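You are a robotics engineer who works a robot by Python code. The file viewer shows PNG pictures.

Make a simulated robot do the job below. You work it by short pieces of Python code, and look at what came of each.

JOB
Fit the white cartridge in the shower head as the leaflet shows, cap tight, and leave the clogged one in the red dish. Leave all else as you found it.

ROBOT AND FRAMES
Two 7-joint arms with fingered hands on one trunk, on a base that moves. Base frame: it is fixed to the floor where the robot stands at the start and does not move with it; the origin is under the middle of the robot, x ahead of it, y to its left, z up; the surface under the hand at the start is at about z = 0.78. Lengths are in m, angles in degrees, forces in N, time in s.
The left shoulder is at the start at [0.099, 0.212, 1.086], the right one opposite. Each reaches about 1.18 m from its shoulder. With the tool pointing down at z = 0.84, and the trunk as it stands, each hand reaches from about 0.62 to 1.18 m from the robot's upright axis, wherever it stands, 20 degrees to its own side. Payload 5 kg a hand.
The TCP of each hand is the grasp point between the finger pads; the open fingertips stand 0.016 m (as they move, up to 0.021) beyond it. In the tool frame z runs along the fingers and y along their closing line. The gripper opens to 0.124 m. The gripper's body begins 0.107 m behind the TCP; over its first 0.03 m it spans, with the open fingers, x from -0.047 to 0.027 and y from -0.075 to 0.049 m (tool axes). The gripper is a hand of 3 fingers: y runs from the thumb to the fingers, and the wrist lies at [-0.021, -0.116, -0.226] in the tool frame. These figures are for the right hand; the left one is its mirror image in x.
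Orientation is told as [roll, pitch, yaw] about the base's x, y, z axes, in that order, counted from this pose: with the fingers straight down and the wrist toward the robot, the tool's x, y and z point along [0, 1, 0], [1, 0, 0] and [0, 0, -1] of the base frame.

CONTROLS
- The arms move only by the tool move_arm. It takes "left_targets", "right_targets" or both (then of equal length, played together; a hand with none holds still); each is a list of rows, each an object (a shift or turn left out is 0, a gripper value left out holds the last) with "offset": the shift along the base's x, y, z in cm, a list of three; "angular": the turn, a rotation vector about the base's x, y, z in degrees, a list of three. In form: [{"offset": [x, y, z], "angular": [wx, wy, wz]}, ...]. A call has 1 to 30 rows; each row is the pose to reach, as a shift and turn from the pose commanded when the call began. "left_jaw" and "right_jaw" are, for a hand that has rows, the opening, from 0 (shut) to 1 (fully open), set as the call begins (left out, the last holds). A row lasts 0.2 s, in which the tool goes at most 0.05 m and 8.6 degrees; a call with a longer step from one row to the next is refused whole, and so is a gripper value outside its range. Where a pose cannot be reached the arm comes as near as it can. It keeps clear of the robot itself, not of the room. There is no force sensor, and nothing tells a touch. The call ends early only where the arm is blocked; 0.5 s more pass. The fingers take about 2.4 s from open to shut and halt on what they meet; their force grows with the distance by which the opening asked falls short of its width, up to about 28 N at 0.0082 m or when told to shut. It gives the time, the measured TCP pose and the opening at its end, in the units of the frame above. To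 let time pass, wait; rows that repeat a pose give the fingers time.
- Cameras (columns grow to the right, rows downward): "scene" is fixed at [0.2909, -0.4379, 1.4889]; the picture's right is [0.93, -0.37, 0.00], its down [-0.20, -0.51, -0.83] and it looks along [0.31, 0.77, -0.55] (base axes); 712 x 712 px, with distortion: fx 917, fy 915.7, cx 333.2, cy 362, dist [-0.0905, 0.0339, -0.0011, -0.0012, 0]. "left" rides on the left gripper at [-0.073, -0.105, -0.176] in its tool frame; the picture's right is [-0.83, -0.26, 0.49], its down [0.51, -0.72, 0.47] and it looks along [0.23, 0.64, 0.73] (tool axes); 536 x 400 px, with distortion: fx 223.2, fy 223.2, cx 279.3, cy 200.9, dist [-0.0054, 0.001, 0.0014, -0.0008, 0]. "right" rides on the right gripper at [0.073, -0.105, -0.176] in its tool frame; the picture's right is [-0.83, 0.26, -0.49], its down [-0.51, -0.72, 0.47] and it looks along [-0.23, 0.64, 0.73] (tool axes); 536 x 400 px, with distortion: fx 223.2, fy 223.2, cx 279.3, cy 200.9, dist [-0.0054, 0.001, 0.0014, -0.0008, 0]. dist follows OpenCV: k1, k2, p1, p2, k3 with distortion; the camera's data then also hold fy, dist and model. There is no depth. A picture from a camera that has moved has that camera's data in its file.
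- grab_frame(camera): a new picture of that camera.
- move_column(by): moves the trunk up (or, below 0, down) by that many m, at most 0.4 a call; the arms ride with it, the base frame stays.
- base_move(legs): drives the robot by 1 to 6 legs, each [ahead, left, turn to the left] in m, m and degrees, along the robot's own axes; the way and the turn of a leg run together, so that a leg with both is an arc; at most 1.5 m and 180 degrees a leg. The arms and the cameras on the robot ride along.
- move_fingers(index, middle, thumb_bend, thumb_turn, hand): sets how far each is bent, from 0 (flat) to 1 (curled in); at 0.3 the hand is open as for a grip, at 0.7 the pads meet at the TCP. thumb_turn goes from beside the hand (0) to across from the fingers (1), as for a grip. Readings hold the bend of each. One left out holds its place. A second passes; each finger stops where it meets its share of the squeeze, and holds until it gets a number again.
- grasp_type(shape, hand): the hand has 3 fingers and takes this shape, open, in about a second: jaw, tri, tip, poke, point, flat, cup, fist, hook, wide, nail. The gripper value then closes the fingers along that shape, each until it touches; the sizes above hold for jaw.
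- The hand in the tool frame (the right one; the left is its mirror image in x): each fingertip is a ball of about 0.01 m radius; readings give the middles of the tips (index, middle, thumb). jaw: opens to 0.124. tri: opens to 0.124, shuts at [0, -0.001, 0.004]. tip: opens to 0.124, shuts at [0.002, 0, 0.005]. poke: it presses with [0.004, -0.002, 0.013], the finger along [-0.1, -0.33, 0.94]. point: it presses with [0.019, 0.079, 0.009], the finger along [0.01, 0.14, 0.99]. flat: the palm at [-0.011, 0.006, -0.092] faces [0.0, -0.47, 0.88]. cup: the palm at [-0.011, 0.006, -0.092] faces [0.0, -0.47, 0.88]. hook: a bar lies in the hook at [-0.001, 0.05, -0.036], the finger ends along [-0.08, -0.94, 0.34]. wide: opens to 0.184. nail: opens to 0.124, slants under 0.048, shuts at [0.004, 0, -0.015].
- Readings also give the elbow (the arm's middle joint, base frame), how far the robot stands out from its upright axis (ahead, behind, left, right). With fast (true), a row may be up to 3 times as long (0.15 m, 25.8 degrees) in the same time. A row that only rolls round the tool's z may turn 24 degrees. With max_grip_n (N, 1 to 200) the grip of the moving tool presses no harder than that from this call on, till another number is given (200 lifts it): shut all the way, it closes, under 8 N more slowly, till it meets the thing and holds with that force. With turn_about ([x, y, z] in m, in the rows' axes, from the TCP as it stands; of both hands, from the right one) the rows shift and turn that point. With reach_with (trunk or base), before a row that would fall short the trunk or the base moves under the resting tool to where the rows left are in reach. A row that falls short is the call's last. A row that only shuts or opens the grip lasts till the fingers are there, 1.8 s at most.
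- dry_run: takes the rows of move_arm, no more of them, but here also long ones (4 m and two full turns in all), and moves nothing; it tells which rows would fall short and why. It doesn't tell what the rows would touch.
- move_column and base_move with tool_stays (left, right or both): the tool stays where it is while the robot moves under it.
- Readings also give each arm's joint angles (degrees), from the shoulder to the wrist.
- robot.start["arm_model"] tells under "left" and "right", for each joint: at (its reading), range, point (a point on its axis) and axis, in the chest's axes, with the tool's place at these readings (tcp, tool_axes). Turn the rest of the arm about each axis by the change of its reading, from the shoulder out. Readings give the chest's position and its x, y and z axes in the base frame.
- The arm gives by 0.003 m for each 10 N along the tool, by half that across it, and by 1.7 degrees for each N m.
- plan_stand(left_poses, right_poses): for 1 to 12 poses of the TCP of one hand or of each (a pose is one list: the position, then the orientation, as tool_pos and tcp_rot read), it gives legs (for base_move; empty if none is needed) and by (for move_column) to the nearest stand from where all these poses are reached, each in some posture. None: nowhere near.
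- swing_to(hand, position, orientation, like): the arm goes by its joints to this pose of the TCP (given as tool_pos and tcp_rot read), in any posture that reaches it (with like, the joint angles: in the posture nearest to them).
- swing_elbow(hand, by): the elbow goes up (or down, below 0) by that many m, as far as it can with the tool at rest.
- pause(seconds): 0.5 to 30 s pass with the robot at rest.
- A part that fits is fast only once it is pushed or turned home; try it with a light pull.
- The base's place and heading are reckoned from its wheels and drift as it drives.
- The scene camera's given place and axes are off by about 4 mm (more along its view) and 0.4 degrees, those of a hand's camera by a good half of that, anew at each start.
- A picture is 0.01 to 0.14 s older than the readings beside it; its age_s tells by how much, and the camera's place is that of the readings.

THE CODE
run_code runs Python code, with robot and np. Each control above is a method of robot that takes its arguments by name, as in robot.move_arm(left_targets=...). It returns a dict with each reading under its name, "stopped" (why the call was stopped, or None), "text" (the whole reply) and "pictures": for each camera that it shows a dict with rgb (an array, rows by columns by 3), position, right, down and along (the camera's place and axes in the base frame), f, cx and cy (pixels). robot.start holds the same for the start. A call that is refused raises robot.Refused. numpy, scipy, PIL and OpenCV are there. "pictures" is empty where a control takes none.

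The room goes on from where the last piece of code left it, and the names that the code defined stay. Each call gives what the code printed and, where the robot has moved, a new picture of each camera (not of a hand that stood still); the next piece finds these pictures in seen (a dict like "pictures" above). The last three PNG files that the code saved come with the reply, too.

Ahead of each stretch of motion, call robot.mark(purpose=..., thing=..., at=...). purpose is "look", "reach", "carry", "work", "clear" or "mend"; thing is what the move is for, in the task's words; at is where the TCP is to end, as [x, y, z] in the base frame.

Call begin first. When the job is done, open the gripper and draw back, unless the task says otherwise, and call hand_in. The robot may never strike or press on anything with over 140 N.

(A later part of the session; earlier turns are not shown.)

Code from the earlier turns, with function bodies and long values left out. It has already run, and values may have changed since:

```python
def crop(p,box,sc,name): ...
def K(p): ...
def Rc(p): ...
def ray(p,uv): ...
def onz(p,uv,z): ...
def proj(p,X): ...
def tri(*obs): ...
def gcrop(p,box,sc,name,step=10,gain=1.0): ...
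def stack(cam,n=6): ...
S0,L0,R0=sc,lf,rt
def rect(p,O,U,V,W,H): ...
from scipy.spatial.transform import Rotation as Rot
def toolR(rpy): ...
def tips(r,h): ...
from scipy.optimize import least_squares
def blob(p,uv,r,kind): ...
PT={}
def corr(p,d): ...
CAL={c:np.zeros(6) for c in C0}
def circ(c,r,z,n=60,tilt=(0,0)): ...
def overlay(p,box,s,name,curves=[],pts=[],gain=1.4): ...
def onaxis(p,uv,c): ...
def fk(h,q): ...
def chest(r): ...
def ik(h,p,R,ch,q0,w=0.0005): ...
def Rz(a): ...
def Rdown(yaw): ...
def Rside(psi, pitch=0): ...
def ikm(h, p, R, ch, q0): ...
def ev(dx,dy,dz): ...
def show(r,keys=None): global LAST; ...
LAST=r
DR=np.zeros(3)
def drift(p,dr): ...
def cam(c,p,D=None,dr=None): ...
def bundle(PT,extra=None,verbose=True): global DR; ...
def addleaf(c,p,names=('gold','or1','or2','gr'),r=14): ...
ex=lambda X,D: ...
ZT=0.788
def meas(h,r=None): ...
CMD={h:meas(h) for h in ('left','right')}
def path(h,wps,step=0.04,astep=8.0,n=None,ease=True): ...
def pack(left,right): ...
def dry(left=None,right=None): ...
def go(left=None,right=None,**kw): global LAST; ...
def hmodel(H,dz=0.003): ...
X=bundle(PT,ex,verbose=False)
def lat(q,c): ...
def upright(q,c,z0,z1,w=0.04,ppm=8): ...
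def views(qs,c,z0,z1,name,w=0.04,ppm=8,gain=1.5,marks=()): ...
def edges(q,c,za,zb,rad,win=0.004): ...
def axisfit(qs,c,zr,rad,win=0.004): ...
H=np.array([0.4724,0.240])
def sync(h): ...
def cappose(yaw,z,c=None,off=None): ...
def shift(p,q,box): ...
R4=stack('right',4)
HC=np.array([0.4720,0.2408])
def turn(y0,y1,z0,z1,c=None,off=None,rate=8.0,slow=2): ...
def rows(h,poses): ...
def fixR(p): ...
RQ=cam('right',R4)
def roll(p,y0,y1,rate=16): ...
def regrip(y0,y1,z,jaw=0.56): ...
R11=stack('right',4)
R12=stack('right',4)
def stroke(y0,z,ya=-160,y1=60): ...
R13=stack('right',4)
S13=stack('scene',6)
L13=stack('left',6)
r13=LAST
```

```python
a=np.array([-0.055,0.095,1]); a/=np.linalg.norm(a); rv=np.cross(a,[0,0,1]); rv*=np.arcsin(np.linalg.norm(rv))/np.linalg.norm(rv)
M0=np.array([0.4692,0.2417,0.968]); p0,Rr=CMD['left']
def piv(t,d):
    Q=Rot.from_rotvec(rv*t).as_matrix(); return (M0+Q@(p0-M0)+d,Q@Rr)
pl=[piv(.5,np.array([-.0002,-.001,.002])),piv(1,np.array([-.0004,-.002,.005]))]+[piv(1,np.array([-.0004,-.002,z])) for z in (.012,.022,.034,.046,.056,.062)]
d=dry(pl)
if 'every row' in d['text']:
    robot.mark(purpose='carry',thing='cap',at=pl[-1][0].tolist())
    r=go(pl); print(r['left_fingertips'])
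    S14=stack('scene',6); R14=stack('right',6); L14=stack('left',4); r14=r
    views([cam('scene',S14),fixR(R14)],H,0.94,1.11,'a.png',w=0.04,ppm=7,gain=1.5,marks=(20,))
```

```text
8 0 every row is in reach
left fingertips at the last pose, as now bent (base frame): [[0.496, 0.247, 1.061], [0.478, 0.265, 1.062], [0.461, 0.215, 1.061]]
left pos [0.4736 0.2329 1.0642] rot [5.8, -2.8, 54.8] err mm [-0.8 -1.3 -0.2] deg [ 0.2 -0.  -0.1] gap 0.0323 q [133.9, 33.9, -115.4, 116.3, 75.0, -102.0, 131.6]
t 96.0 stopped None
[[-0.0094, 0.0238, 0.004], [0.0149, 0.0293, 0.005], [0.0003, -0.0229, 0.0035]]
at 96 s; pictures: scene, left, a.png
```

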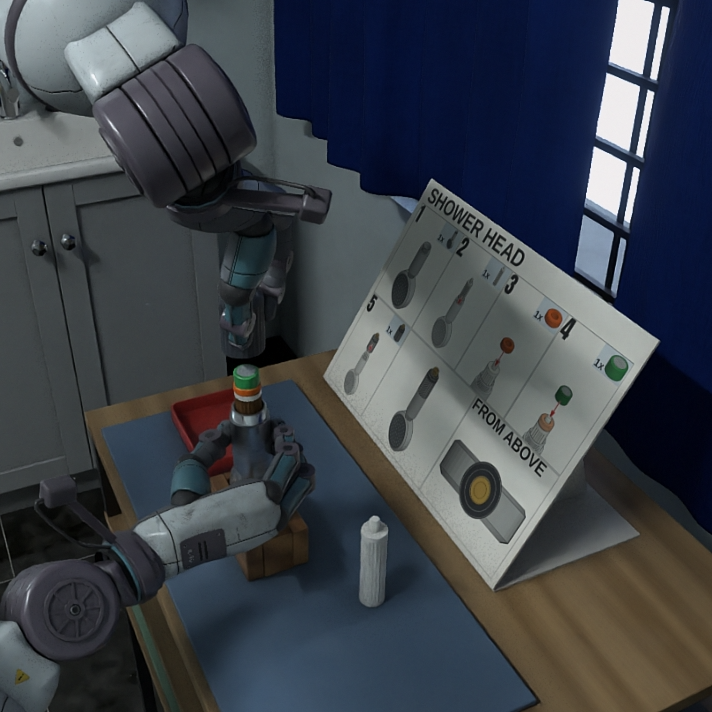

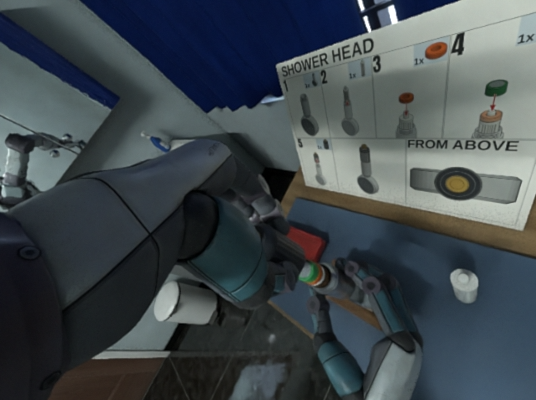

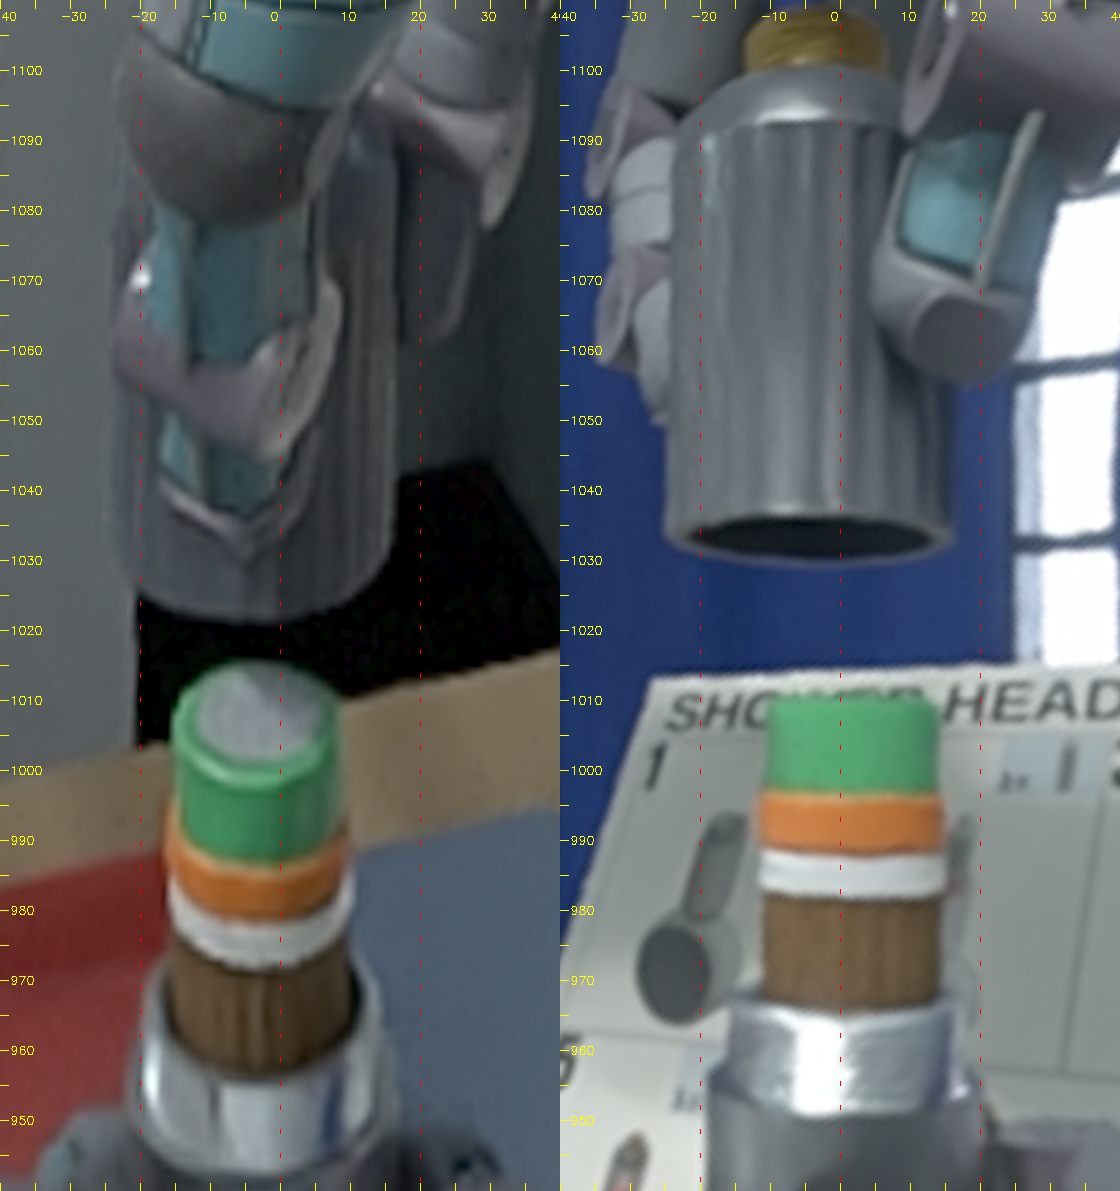

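```python
cs=cam('scene',S0); cl=cam('left',L0)
print('rim',tri((cs,(202,462.5)),(cl,(475,279.5))),tri((cs,(172.5,404)),(cl,(398,321))))
for z in (0.808,0.812):
    print(z,[onz(cl,u,z) for u in [(364,271),(430,233),(476,279.5),(398,321.5)]])
print([onz(cs,u,ZT) for u in [(291.8,378.5),(537.5,703)]],X['bl'],X['br'])
Q0=CMD['left'][1]; p0=CMD['left'][0]; MOUTH=np.array([0.4697,0.2425,1.031]); mo=MOUTH-p0
CAPXY=np.array([0.582,0.445])
def capat(m,dyaw): return (np.array(m)-Rz(dyaw)@mo,Rz(dyaw)@Q0)
pl=path('left',[capat([0.505,0.30,1.033],-35),capat([0.572,0.425,0.93],-112),capat([0.582,0.445,0.83],-140),capat([*CAPXY,0.80],-140)+(0.02,)])
d=dry(pl); print(pl[-1][0])
```

```text
rim (array([0.4418, 0.3529, 0.8159]), [0.0008, 0.0008]) (array([0.4331, 0.4734, 0.8169]), [0.0019, 0.0019])
0.808 [array([0.5187, 0.483 , 0.808 ]), array([0.5285, 0.3566, 0.808 ]), array([0.443 , 0.3498, 0.808 ]), array([0.4315, 0.4744, 0.808 ])]
0.812 [array([0.5175, 0.4827, 0.812 ]), array([0.5272, 0.3576, 0.812 ]), array([0.4425, 0.3508, 0.812 ]), array([0.4311, 0.4742, 0.812 ])]
[array([0.6037, 0.5114, 0.788 ]), array([ 0.6407, -0.0482,  0.788 ])] [0.6451 0.5042 0.7863] [0.6711 0.0857 0.7861]
21 0 every row is in reach
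left fingertips at the last pose, as now bent (base frame): [[0.567, 0.422, 0.83], [0.591, 0.42, 0.832], [0.571, 0.47, 0.83]]
[0.5731 0.4483 0.8334]
at 96 s; pictures: scene
```

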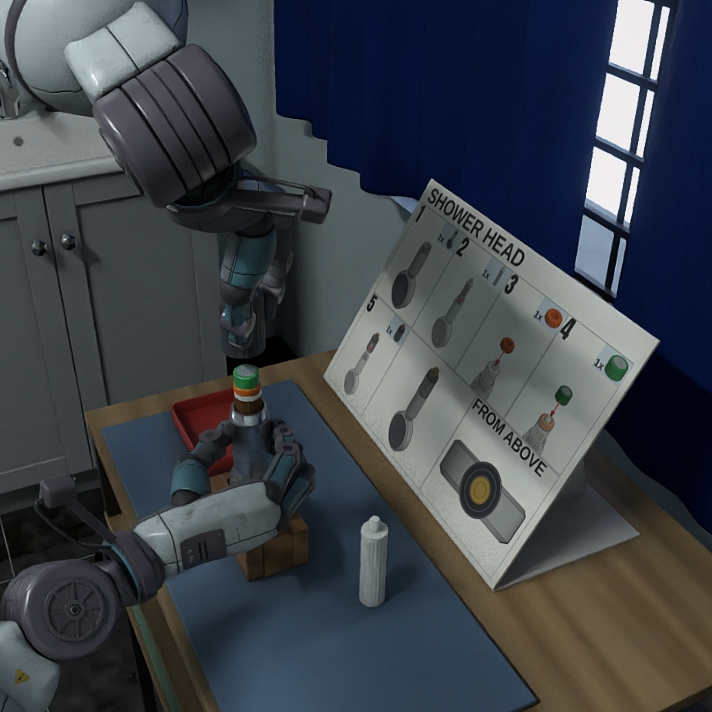

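```python
CAPXY=np.array([0.578,0.445])
pl=path('left',[capat([0.505,0.30,1.033],-35),capat([0.570,0.425,0.93],-112),capat([*CAPXY,0.83],-140),capat([*CAPXY,0.798],-140)+(0.02,),capat([*CAPXY,0.7875],-140)+(0.006,)])
robot.mark(purpose='carry',thing='cap',at=pl[-1][0].tolist())
r=go(pl); print(len(pl),r['left_fingertips'])
S15=stack('scene',4); L15=stack('left',4)
views([cam('scene',S15),cam('left',L15)],CAPXY,0.76,0.88,'a.png',w=0.05,ppm=6,gain=1.7,marks=(20,))
```

```text
left pos [0.5687 0.4469 0.8205] rot [5.7, -2.3, -85.1] err mm [-0.4 -1.4 -0.4] deg [0.3 0.  0. ] gap 0.0321 q [103.4, 56.7, -106.3, 75.3, 135.3, -51.4, -91.8]
t 100.8 stopped None
23 [[-0.0094, 0.0238, 0.004], [0.015, 0.0285, 0.0043], [0.0003, -0.0229, 0.0035]]
at 101 s; pictures: scene, left, a.png
```

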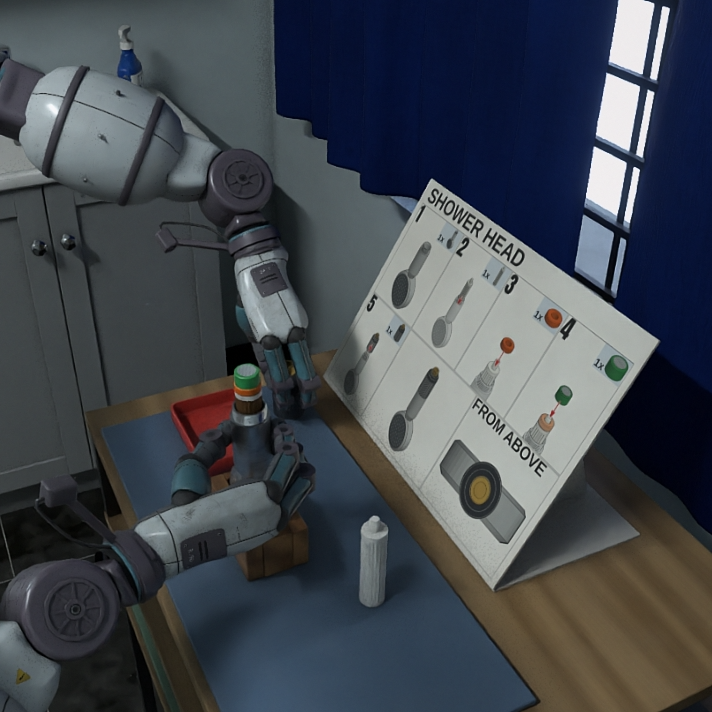

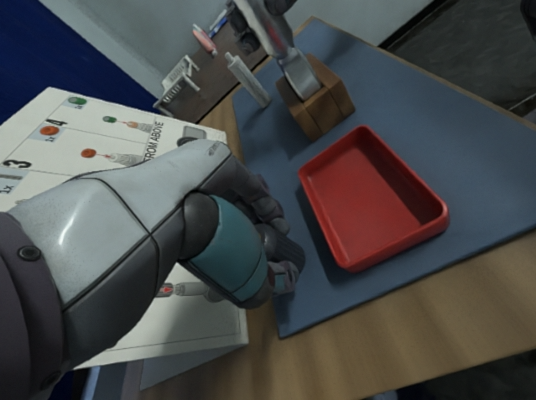

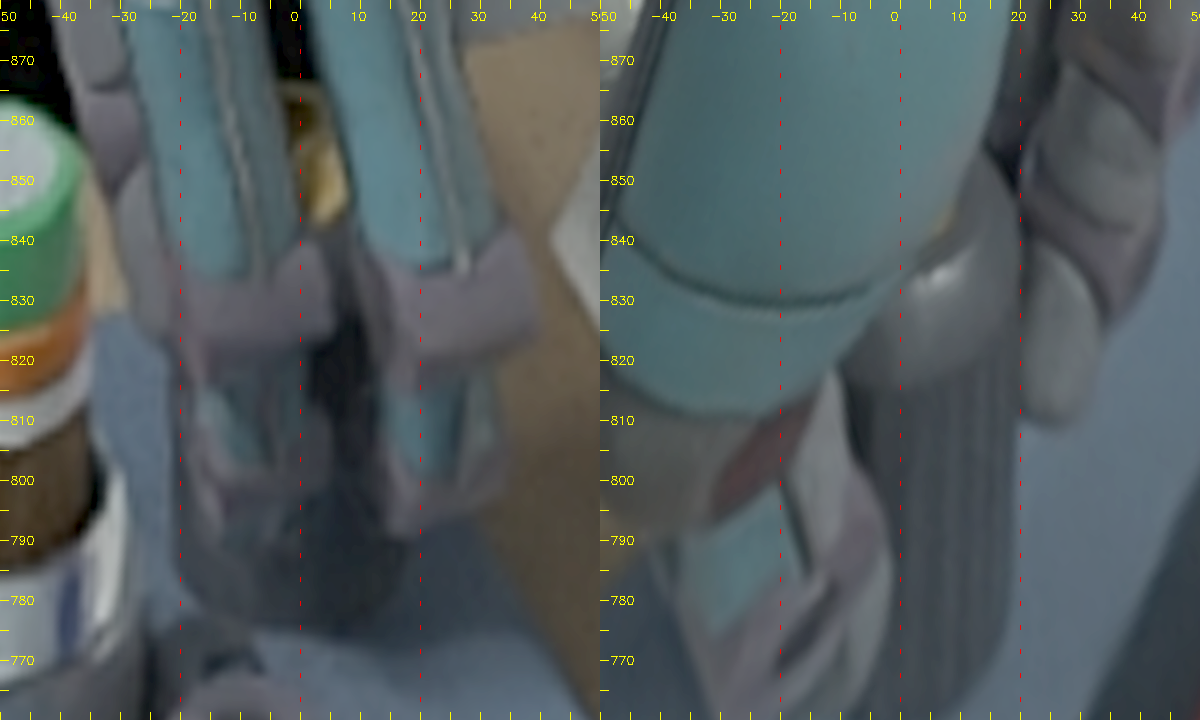

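```python
q=cam('left',L15)
for n in ['m1','m2','bl','s1','wt','m3']: print(n,proj(q,X[n]))
gcrop(L15,(230,290,330,360),9,'a.png',gain=1.5)
gcrop(L15,(215,0,375,150),7,'b.png',gain=1.5)
gcrop(L15,(285,115,460,285),6,'c.png',gain=1.5)
```

```text
m1 [[280.3598 334.6061]]
m2 [[632.71   174.1693]]
bl [[248.3002 338.1468]]
s1 [[340.1945  75.7938]]
wt [[225.7394  51.6512]]
m3 [[232.2454  95.9119]]
at 101 s; pictures: a.png, b.png, c.png
```

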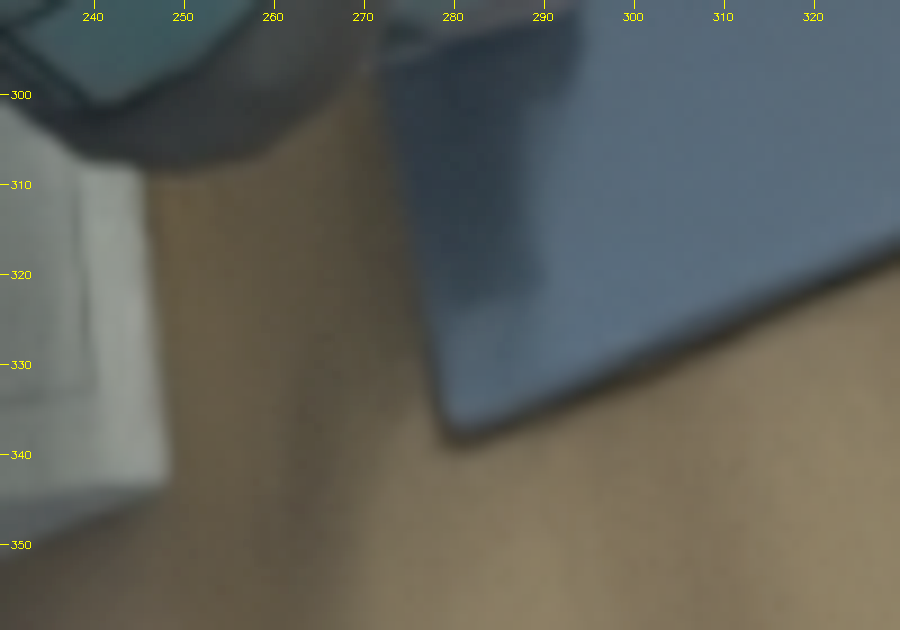

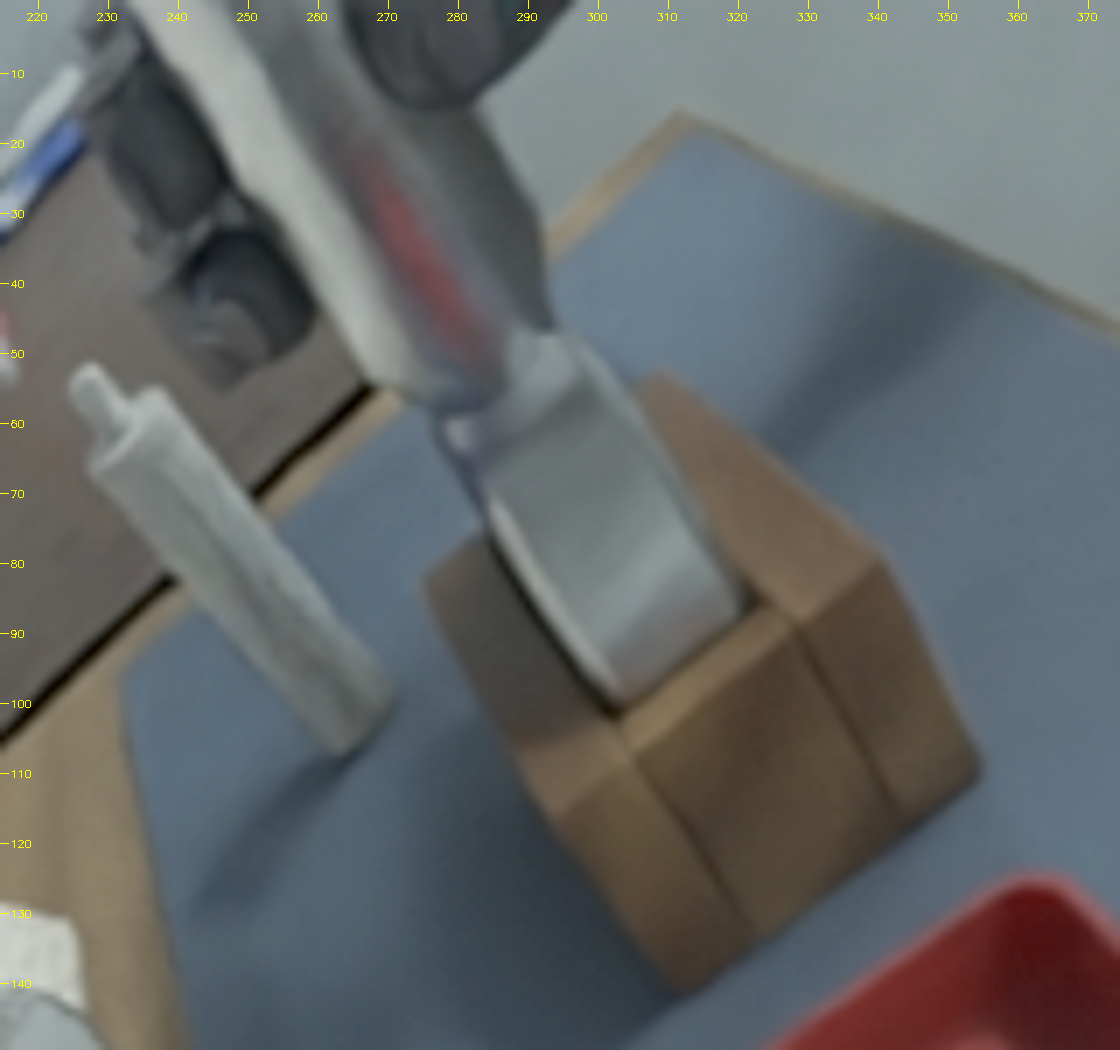

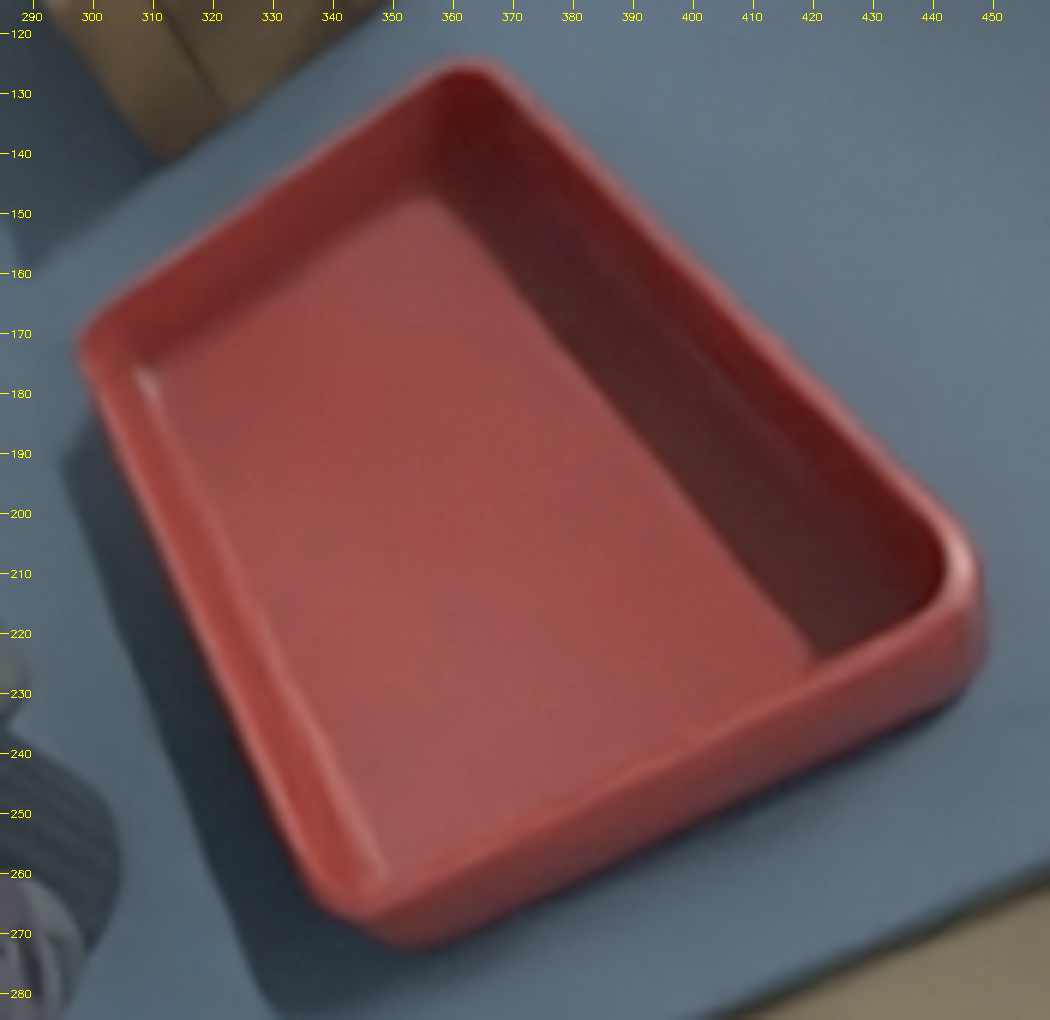

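```python
for n,u in dict(m1=(279.3,338),bl=(248.5,343.5),s1=(341,78.5),s2=(308.5,52),s3=(274.5,82.5),wt=(226.3,53),m3=(231.8,96)).items(): PT[n].append(('left',L15,u,.7))
addleaf('left',L15,('or1','or2','gr'),r=13); addleaf('left',L14,r=17); addleaf('left',L13,('gold','or1','or2','gr'),r=17)
addleaf('right',R14,('or1','or2','gr'),r=10); addleaf('right',R4,('or1','or2','gr'),r=10)
PC={}
def cam(c,p,D=None,dr=None,pc=None):
    k=id(p)
    if c=='scene': p=dict(p); p['old']=True
    d=(D or CAL)[c]+(pc if pc is not None else PC).get(k,0)
    return drift(corr(p,d),DR if dr is None else dr)
def pj(q,x):
    y=(np.atleast_2d(x)-q['position'])@np.array([q['right'],q['down'],q['along']]).T; a,b=y[:,0]/y[:,2],y[:,1]/y[:,2]; k=q['dist']; r2=a*a+b*b; g=1+k[0]*r2+k[1]*r2*r2
    return np.c_[q['f']*(a*g+2*k[2]*a*b+k[3]*(r2+2*a*a))+q['cx'],q['fy']*(b*g+k[2]*(r2+2*b*b)+2*k[3]*a*b)+q['cy']]
def bundle(PT,extra=None,verbose=True):
    global DR
    names=list(PT); X0=[tri(*[(cam(o[0],o[1]),o[2]) for o in PT[n]])[0] for n in names]
    cams=['scene','left','right']; G={}
    for i,n in enumerate(names):
        for c,p,u,sg in PT[n]: G.setdefault(id(p),(c,p,[]))[2].append((i,u[0],u[1],sg))
    G={k:(c,p,np.array(o)) for k,(c,p,o) in G.items()}; hk=[k for k in G if G[k][0]!='scene']; n0=21+6*len(hk)
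    def f(v):
        D={c:v[6*i:6*i+6] for i,c in enumerate(cams)}; dr=v[18:21]; pc={k:v[21+6*i:27+6*i] for i,k in enumerate(hk)}; X=v[n0:].reshape(-1,3); r=[dr/[.005,.005,.006]]
        for c in cams: r.append(D[c]/((1 if c=='scene' else 0.55)*np.array([.003,.003,.005,.005,.005,.005])))
        for k in hk: r.append(pc[k]/np.array([.0006]*3+[.0013]*3))
        for k,(c,p,o) in G.items(): r.append(((pj(cam(c,p,D,dr,pc),X[o[:,0].astype(int)])-o[:,1:3])/o[:,3:4]).ravel())
        if extra: r.append(extra(dict(zip(names,X)),D))
        return np.concatenate(r)
    v0=np.r_[np.concatenate([CAL[c] for c in cams]),DR,np.zeros(6*len(hk)),np.ravel(X0)]
    s=least_squares(f,v0,x_scale=0.003,loss='soft_l1',max_nfev=25)
    for i,c in enumerate(cams): CAL[c]=s.x[6*i:6*i+6]
    for i,k in enumerate(hk): PC[k]=s.x[21+6*i:27+6*i]
    DR=s.x[18:21]; X=dict(zip(names,s.x[n0:].reshape(-1,3)))
    print(CAL,DR,s.cost)
    if verbose:
        for n in names: print(n,X[n],[np.round(proj(cam(c,p),X[n])[0]-u,1).tolist() for c,p,u,sg in PT[n]])
    return X
X=bundle(PT,ex)
```

```text
or1 [ 89.2 151.3] [ 88.  152.7]
or2 [ 50.2 128.8] [ 49.1 130.1]
gr [110.8 118.2] [111.  119.3]
gold [456.4 184. ] [457.  184.1]
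or1 [405.5  97.6] [405.9  97.8]
or2 [434.8  50.2] [435.9  50.1]
gr [494.5  88.8] [495.9  88.5]
gold [442.1 172.3] [443.6 172.1]
or1 [397.   72.4] [398.   72.6]
or2 [434.   15.8] [436.   16.1]
gr [494.   63.6] [496.3  63.4]
or1 [261.1 163.4] [261.4 163.7]
or2 [251.7 135.3] [252.  135.6]
gr [288.6 122.1] [289.1 122. ]
or1 [260.5 163.2] [261.1 163.5]
or2 [251.1 135. ] [251.7 135.6]
gr [288.1 121.8] [289.  122.1]
{'scene': array([-0.0009,  0.0018, -0.0045,  0.0049, -0.0005,  0.0017]), 'left': array([-0.0003, -0.0024,  0.0002, -0.003 , -0.0021,  0.0015]), 'right': array([-0.0006,  0.0006,  0.0027,  0.0024,  0.0008, -0.0001])} [-0.0012 -0.0026 -0.0002] 15.217498798027828
gold [0.6975 0.1723 0.8403] [[0.2, -0.2], [0.0, 0.1], [0.0, -0.1], [-0.1, -0.0], [0.1, 0.2], [0.1, -0.1], [-0.1, 0.4]]
or1 [0.762  0.2517 0.9603] [[-0.0, -0.2], [0.2, 0.1], [-0.1, 0.0], [-0.1, -0.1], [0.0, 0.1], [0.1, 0.2], [0.3, 0.0], [0.2, -0.3], [0.2, -0.2], [-0.0, -0.0], [-0.1, 0.1]]
or2 [0.7909 0.2178 1.0069] [[-0.0, 0.1], [-0.1, 0.1], [-0.0, 0.0], [0.2, 0.1], [0.1, 0.0], [-0.1, 0.2], [0.2, 0.0], [-0.0, -0.0], [-0.2, -0.4], [0.1, -0.1], [-0.1, -0.2]]
gr [0.7671 0.1514 0.9587] [[0.0, 0.3], [0.0, -0.1], [0.1, 0.0], [0.1, 0.0], [-0.1, -0.3], [0.1, 0.1], [-0.7, 0.0], [-0.0, 0.2], [-0.1, 0.1], [-0.1, 0.2], [-0.2, -0.0]]
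tl [0.7976 0.5141 1.0436] [[0.0, -0.2], [0.2, 0.2]]
bl [0.6473 0.5062 0.7844] [[-0.1, 0.3], [-0.8, 0.3], [-0.1, -0.1]]
br [0.6721 0.0862 0.7844] [[-0.7, 0.2], [-0.2, -0.7], [0.3, -0.7], [-0.1, 0.3]]
m1 [0.6062 0.5112 0.7876] [[0.7, -0.1], [0.0, 0.7], [0.2, -0.0]]
m2 [0.3457 0.4932 0.7877] [[-3.8, 1.4], [-0.1, -0.2]]
m3 [ 0.6415 -0.0475  0.7872] [[0.0, -0.8], [0.8, 0.6], [0.2, 0.2]]
s1 [0.4366 0.2982 0.8386] [[-0.1, 0.1], [-0.2, -0.1], [-0.0, -0.1]]
foot [0.8608 0.0976 0.7845] [[0.1, -0.0], [-0.1, 0.1]]
tr [0.822  0.0952 1.0441] [[0.3, -0.1], [-0.1, -0.1], [-0.1, 0.2]]
s2 [0.4448 0.184  0.8387] [[0.0, 0.1], [-0.0, -1.1], [0.2, -0.4]]
s3 [0.5099 0.1883 0.8389] [[0.0, 0.3], [-0.6, 0.2], [-0.4, 0.1]]
wt [0.5511 0.1189 0.8988] [[0.1, 0.1], [-0.2, 0.2], [-0.4, 0.1]]
brass [0.4742 0.2402 1.0284] [[-0.3, -0.1], [-0.0, -1.7], [0.3, -0.2]]
at 101 s; pictures: none, as the robot has not moved
```

```python
ZT=0.7875
qs=[cam('scene',S14),cam('right',R14)]
G0=axisfit(qs,H+[-.002,-.002],[(0.997,1.003),(0.998,1.006)],0.012,0.004); print('green',G0)
CAPPOSE=CMD['left']
robot.mark(purpose='clear',thing='cap',at=(CAPPOSE[0]+[0,0,0.075]).tolist())
r=go([CMD['left']],left_jaw=0.55)
OFFS=np.array([0.003,0.001,0])
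pl=path('left',[(CAPPOSE[0]+[0.002,0,0.03],None,0.02),(CAPPOSE[0]+[0.002,0,0.075],None),([0.545,0.385,1.01],Rdown(-68)),cappose(-45,1.058,G0+[0.01,0.02],OFFS),cappose(-40,1.045,G0,OFFS)+(0.02,)])
d=dry(pl)
if 'every row' in d['text']:
    robot.mark(purpose='reach',thing='green strainer',at=pl[-1][0].tolist())
    r=go(pl)
    S16=stack('scene',6); R16=stack('right',6); L16=stack('left',6); r16=r
    views([cam('scene',S16),cam('right',R16),cam('left',L16)],G0,0.95,1.07,'a.png',w=0.035,ppm=7,gain=1.5,marks=(12,))
```

```text
edges mm [-12.76  10.41] mid -1.18 dia 23.17
  edges mm [-11.2   13.33] mid 1.07 dia 24.53
green [0.4686 0.2358]
left pos [0.5699 0.4472 0.8214] rot [5.7, -2.3, -85.0] err mm [ 0.8 -1.1  0.5] deg [0.3 0.  0.1] gap 0.0673 q [103.3, 56.7, -106.3, 75.3, 135.3, -51.4, -91.8]
t 102.4 stopped None
12 0 every row is in reach
left fingertips at the last pose, as now bent (base frame): [[0.494, 0.198, 1.04], [0.51, 0.216, 1.04], [0.432, 0.261, 1.042]]
left pos [0.4661 0.2342 1.0457] rot [-0.3, 0.0, -39.9] err mm [0.2 0.1 0.7] deg [-0.2  0.2  0.1] gap 0.0674 q [139.7, 56.3, -124.7, 121.6, 77.6, -38.7, 31.4]
t 105.3 stopped None
at 105 s; pictures: scene, left, a.png
```

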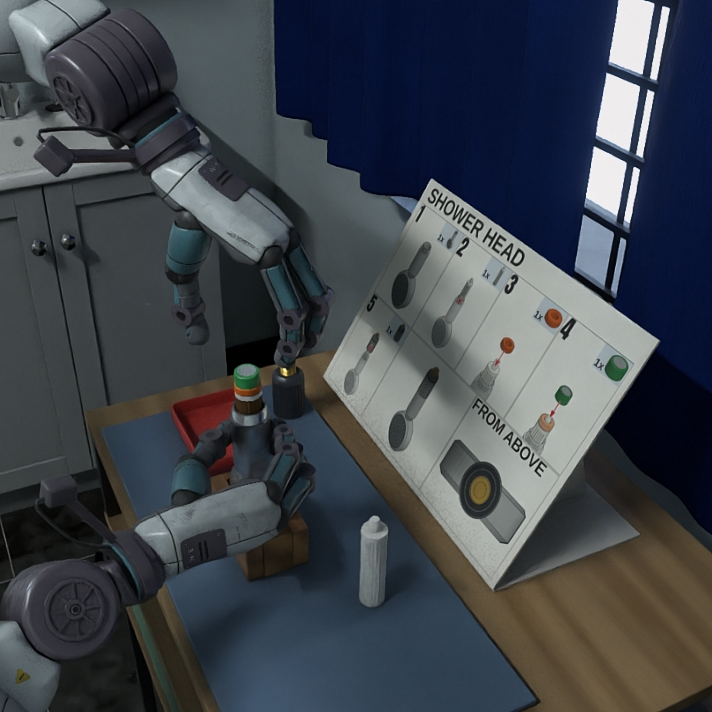

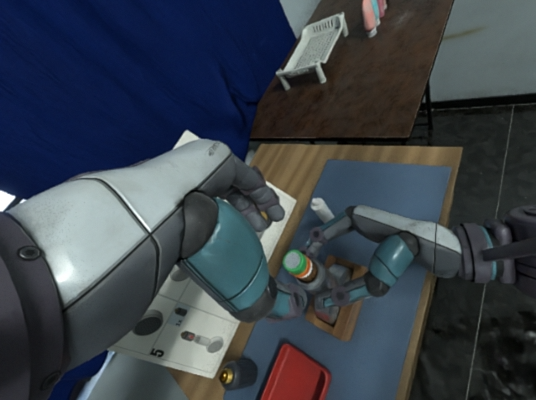

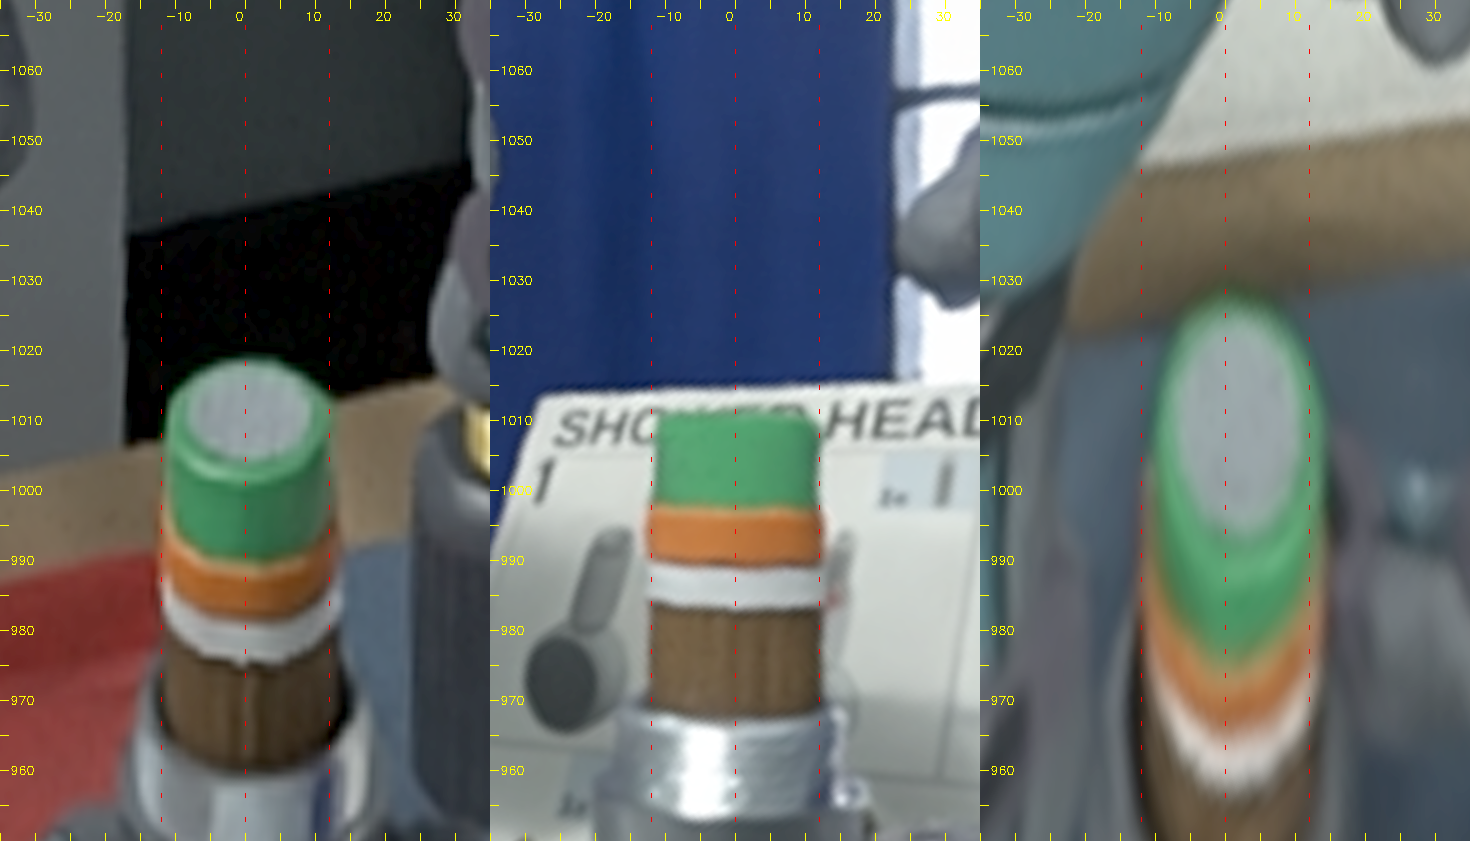

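```python
G0=np.array([0.4688,0.2349])
robot.mark(purpose='reach',thing='green strainer',at=[*G0,1.009])
r=go(path('left',[cappose(-40,1.009,G0,OFFS)],step=0.01),left_jaw=0.36)
r=go([CMD['left']],left_jaw=0,max_grip_n=5); print(r['left_fingertips'],r['left_bend'],r['right_finger_gap'],r['right_bend'])
S17=stack('scene',4); R17=stack('right',4); L17=stack('left',4)
views([cam('scene',S17),cam('right',R17),cam('left',L17)],G0,0.95,1.07,'a.png',w=0.035,ppm=7,gain=1.5,marks=(12,))
```

```text
left pos [0.4656 0.2332 1.0094] rot [-0.3, 0.0, -39.9] err mm [-0.5 -0.   0.4] deg [-0.2  0.2  0.1] gap 0.0442 q [134.8, 56.8, -122.9, 121.4, 72.6, -38.3, 33.2]
t 106.5 stopped None
left pos [0.4652 0.2328 1.0092] rot [-0.3, 0.0, -39.9] err mm [-0.9 -0.4  0.2] deg [-0.2  0.2  0.1] gap 0.0155 q [134.8, 56.7, -122.9, 121.5, 72.4, -38.3, 33.4]
t 108.2 stopped None
[[-0.0088, 0.0147, 0.0055], [0.0144, 0.0173, 0.0051], [-0.0005, -0.0196, 0.0039]] [0.67, 0.65, 0.64, 1.0] 0.0261 [0.63, 0.62, 0.58, 1.0]
at 108 s; pictures: scene, left, a.png
```

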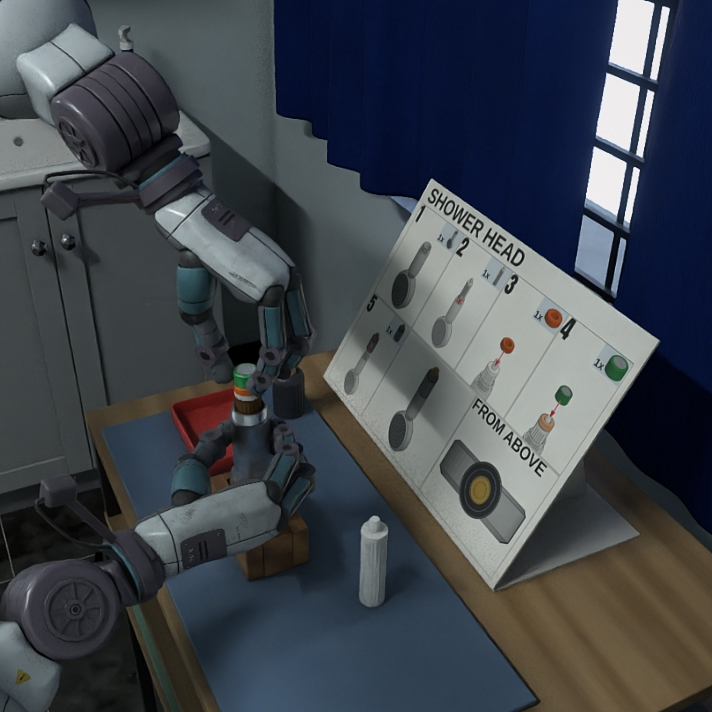

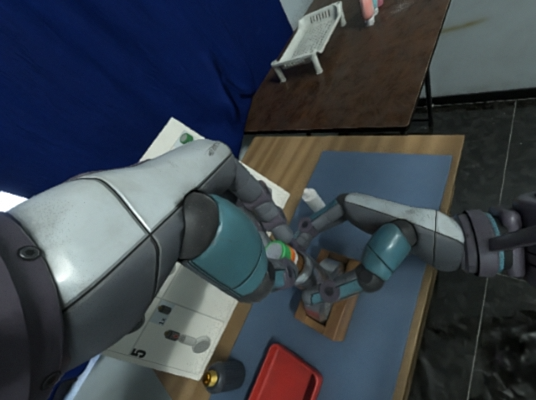

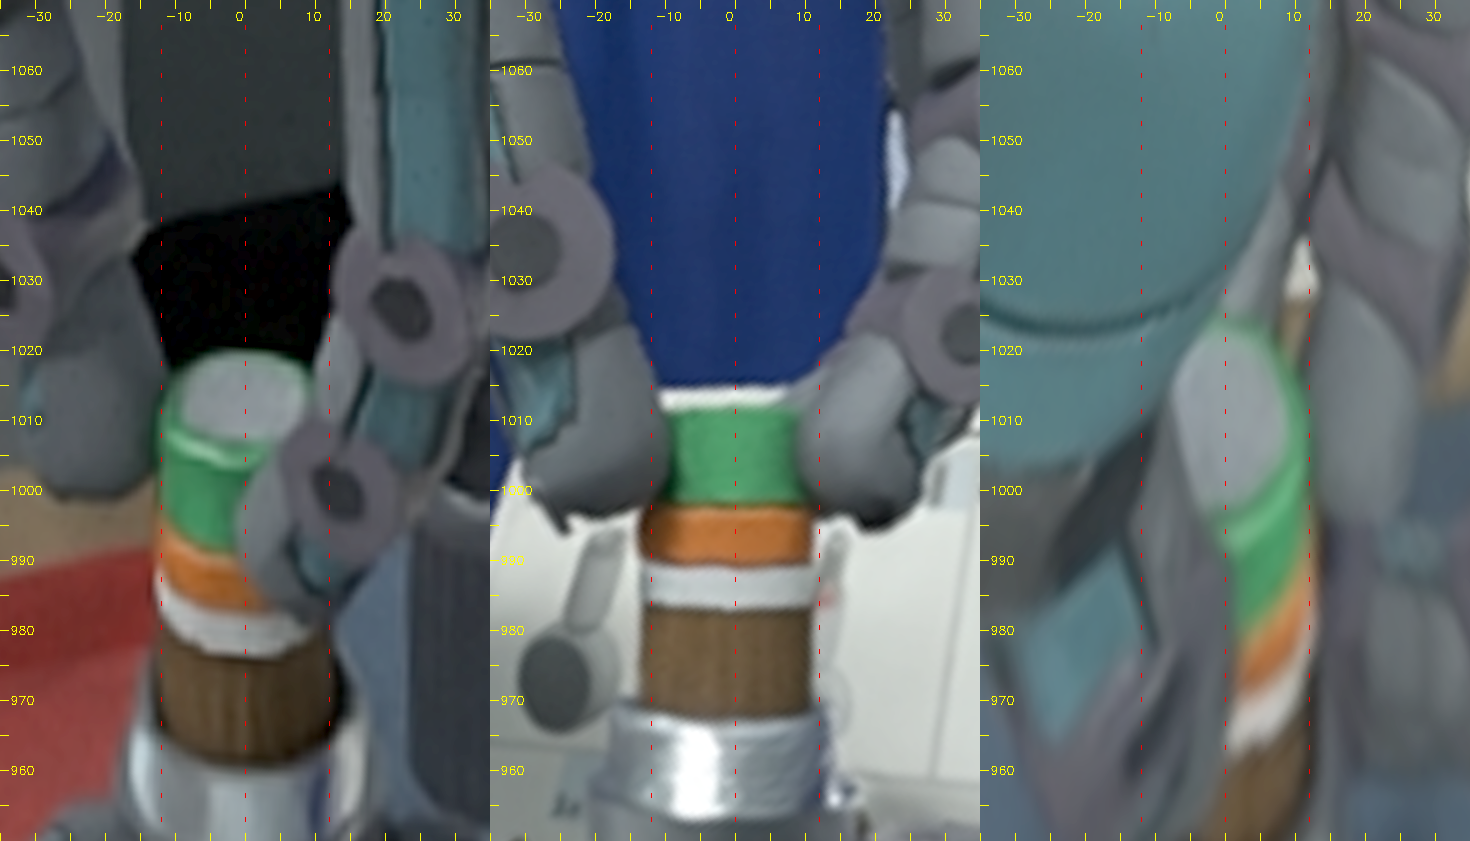

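```python
GPICK=CMD['left']
robot.mark(purpose='carry',thing='green strainer',at=[*G0,1.034])
r=go([cappose(-40,z,G0,OFFS) for z in (1.012,1.017,1.025,1.034)]); print(r['left_fingertips'])
S18=stack('scene',6); R18=stack('right',6); L18=stack('left',4)
views([cam('scene',S18),cam('right',R18),cam('left',L18)],G0,0.95,1.07,'a.png',w=0.035,ppm=7,gain=1.5,marks=(12,))
```

```text
left pos [0.4654 0.2323 1.0338] rot [-0.2, 0.0, -39.9] err mm [-0.7 -0.9 -0.2] deg [-0.2  0.1  0.1] gap 0.0155 q [136.5, 57.2, -121.6, 121.7, 75.8, -40.1, 31.5]
t 109.4 stopped None
[[-0.0088, 0.0147, 0.0055], [0.0149, 0.0158, 0.005], [0.0002, -0.02, 0.003]]
at 109 s; pictures: scene, left, a.png
```

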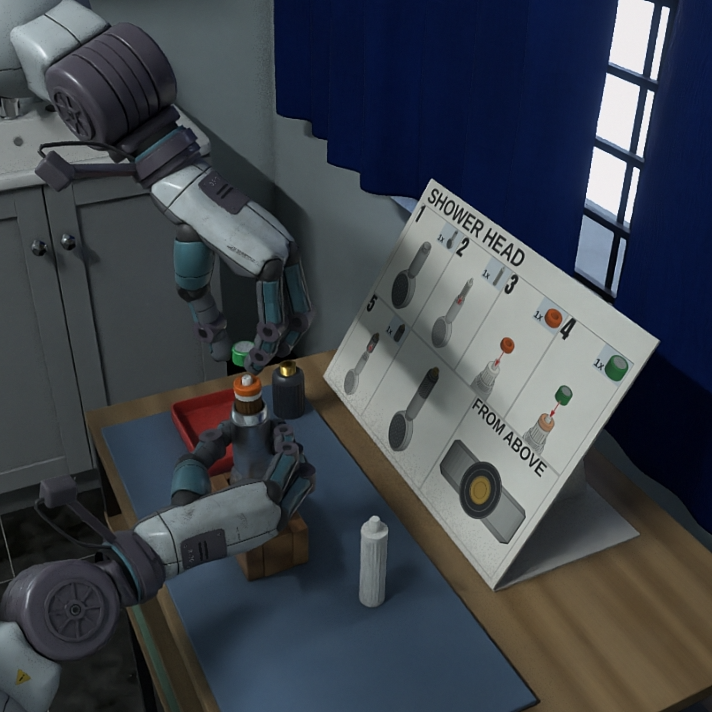

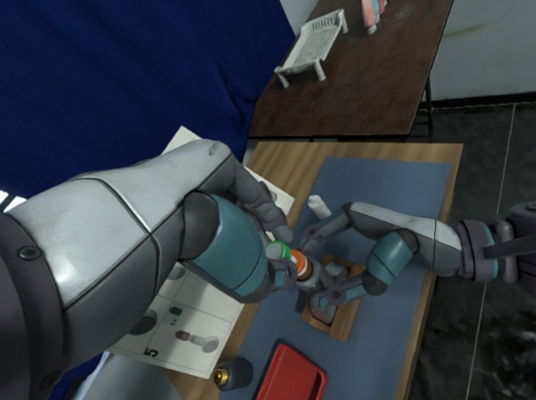

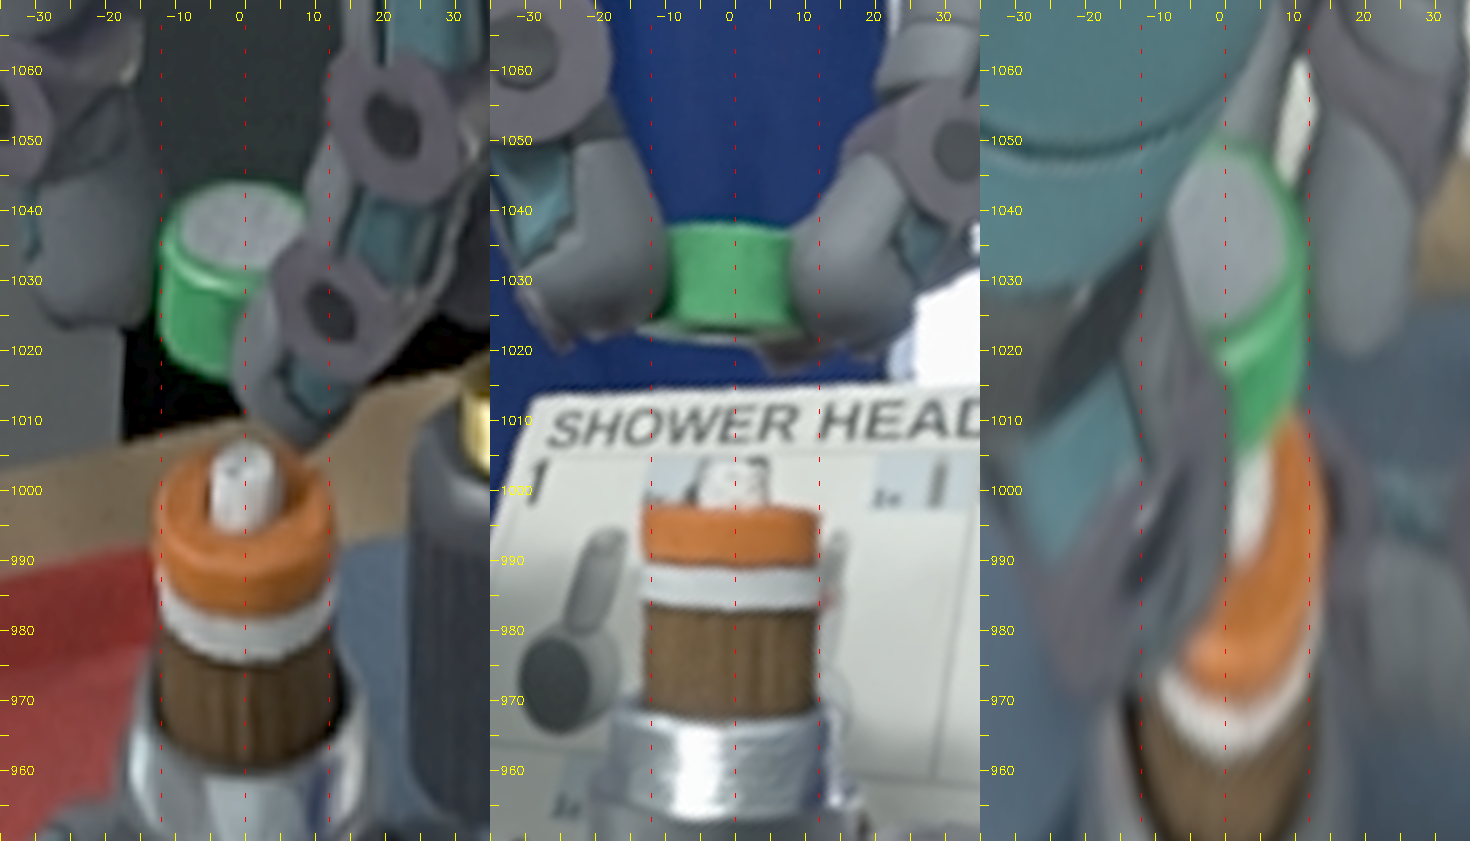

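```python
GXY=np.array([0.574,0.325])
pl=path('left',[cappose(-48,1.036,[0.505,0.265],OFFS),cappose(-75,0.96,[0.565,0.318],OFFS),cappose(-85,0.85,GXY,OFFS),cappose(-85,0.812,GXY,OFFS)+(0.02,),cappose(-85,0.8025,GXY,OFFS)+(0.005,)])
d=dry(pl)
if 'every row' in d['text']:
    robot.mark(purpose='carry',thing='green strainer',at=pl[-1][0].tolist())
    r=go(pl); print(r['left_fingertips'])
    S19=stack('scene',4); L19=stack('left',4); R19=stack('right',6)
    views([cam('scene',S19),cam('left',L19)],GXY,0.76,0.85,'a.png',w=0.04,ppm=8,gain=1.6,marks=(12,))
```

```text
12 0 every row is in reach
left fingertips at the last pose, as now bent (base frame): [[0.563, 0.309, 0.798], [0.587, 0.31, 0.798], [0.569, 0.345, 0.8]]
left pos [0.5708 0.3257 0.8054] rot [0.0, 0.0, -84.9] err mm [-0.1 -0.   2.9] deg [0.  0.  0.1] gap 0.0134 q [102.5, 47.7, -106.2, 77.5, 128.0, -48.9, -76.0]
t 112.0 stopped None
[[-0.0079, 0.0138, 0.005], [0.0159, 0.0151, 0.0051], [-0.0013, -0.0213, 0.0046]]
at 112 s; pictures: scene, left, a.png
```

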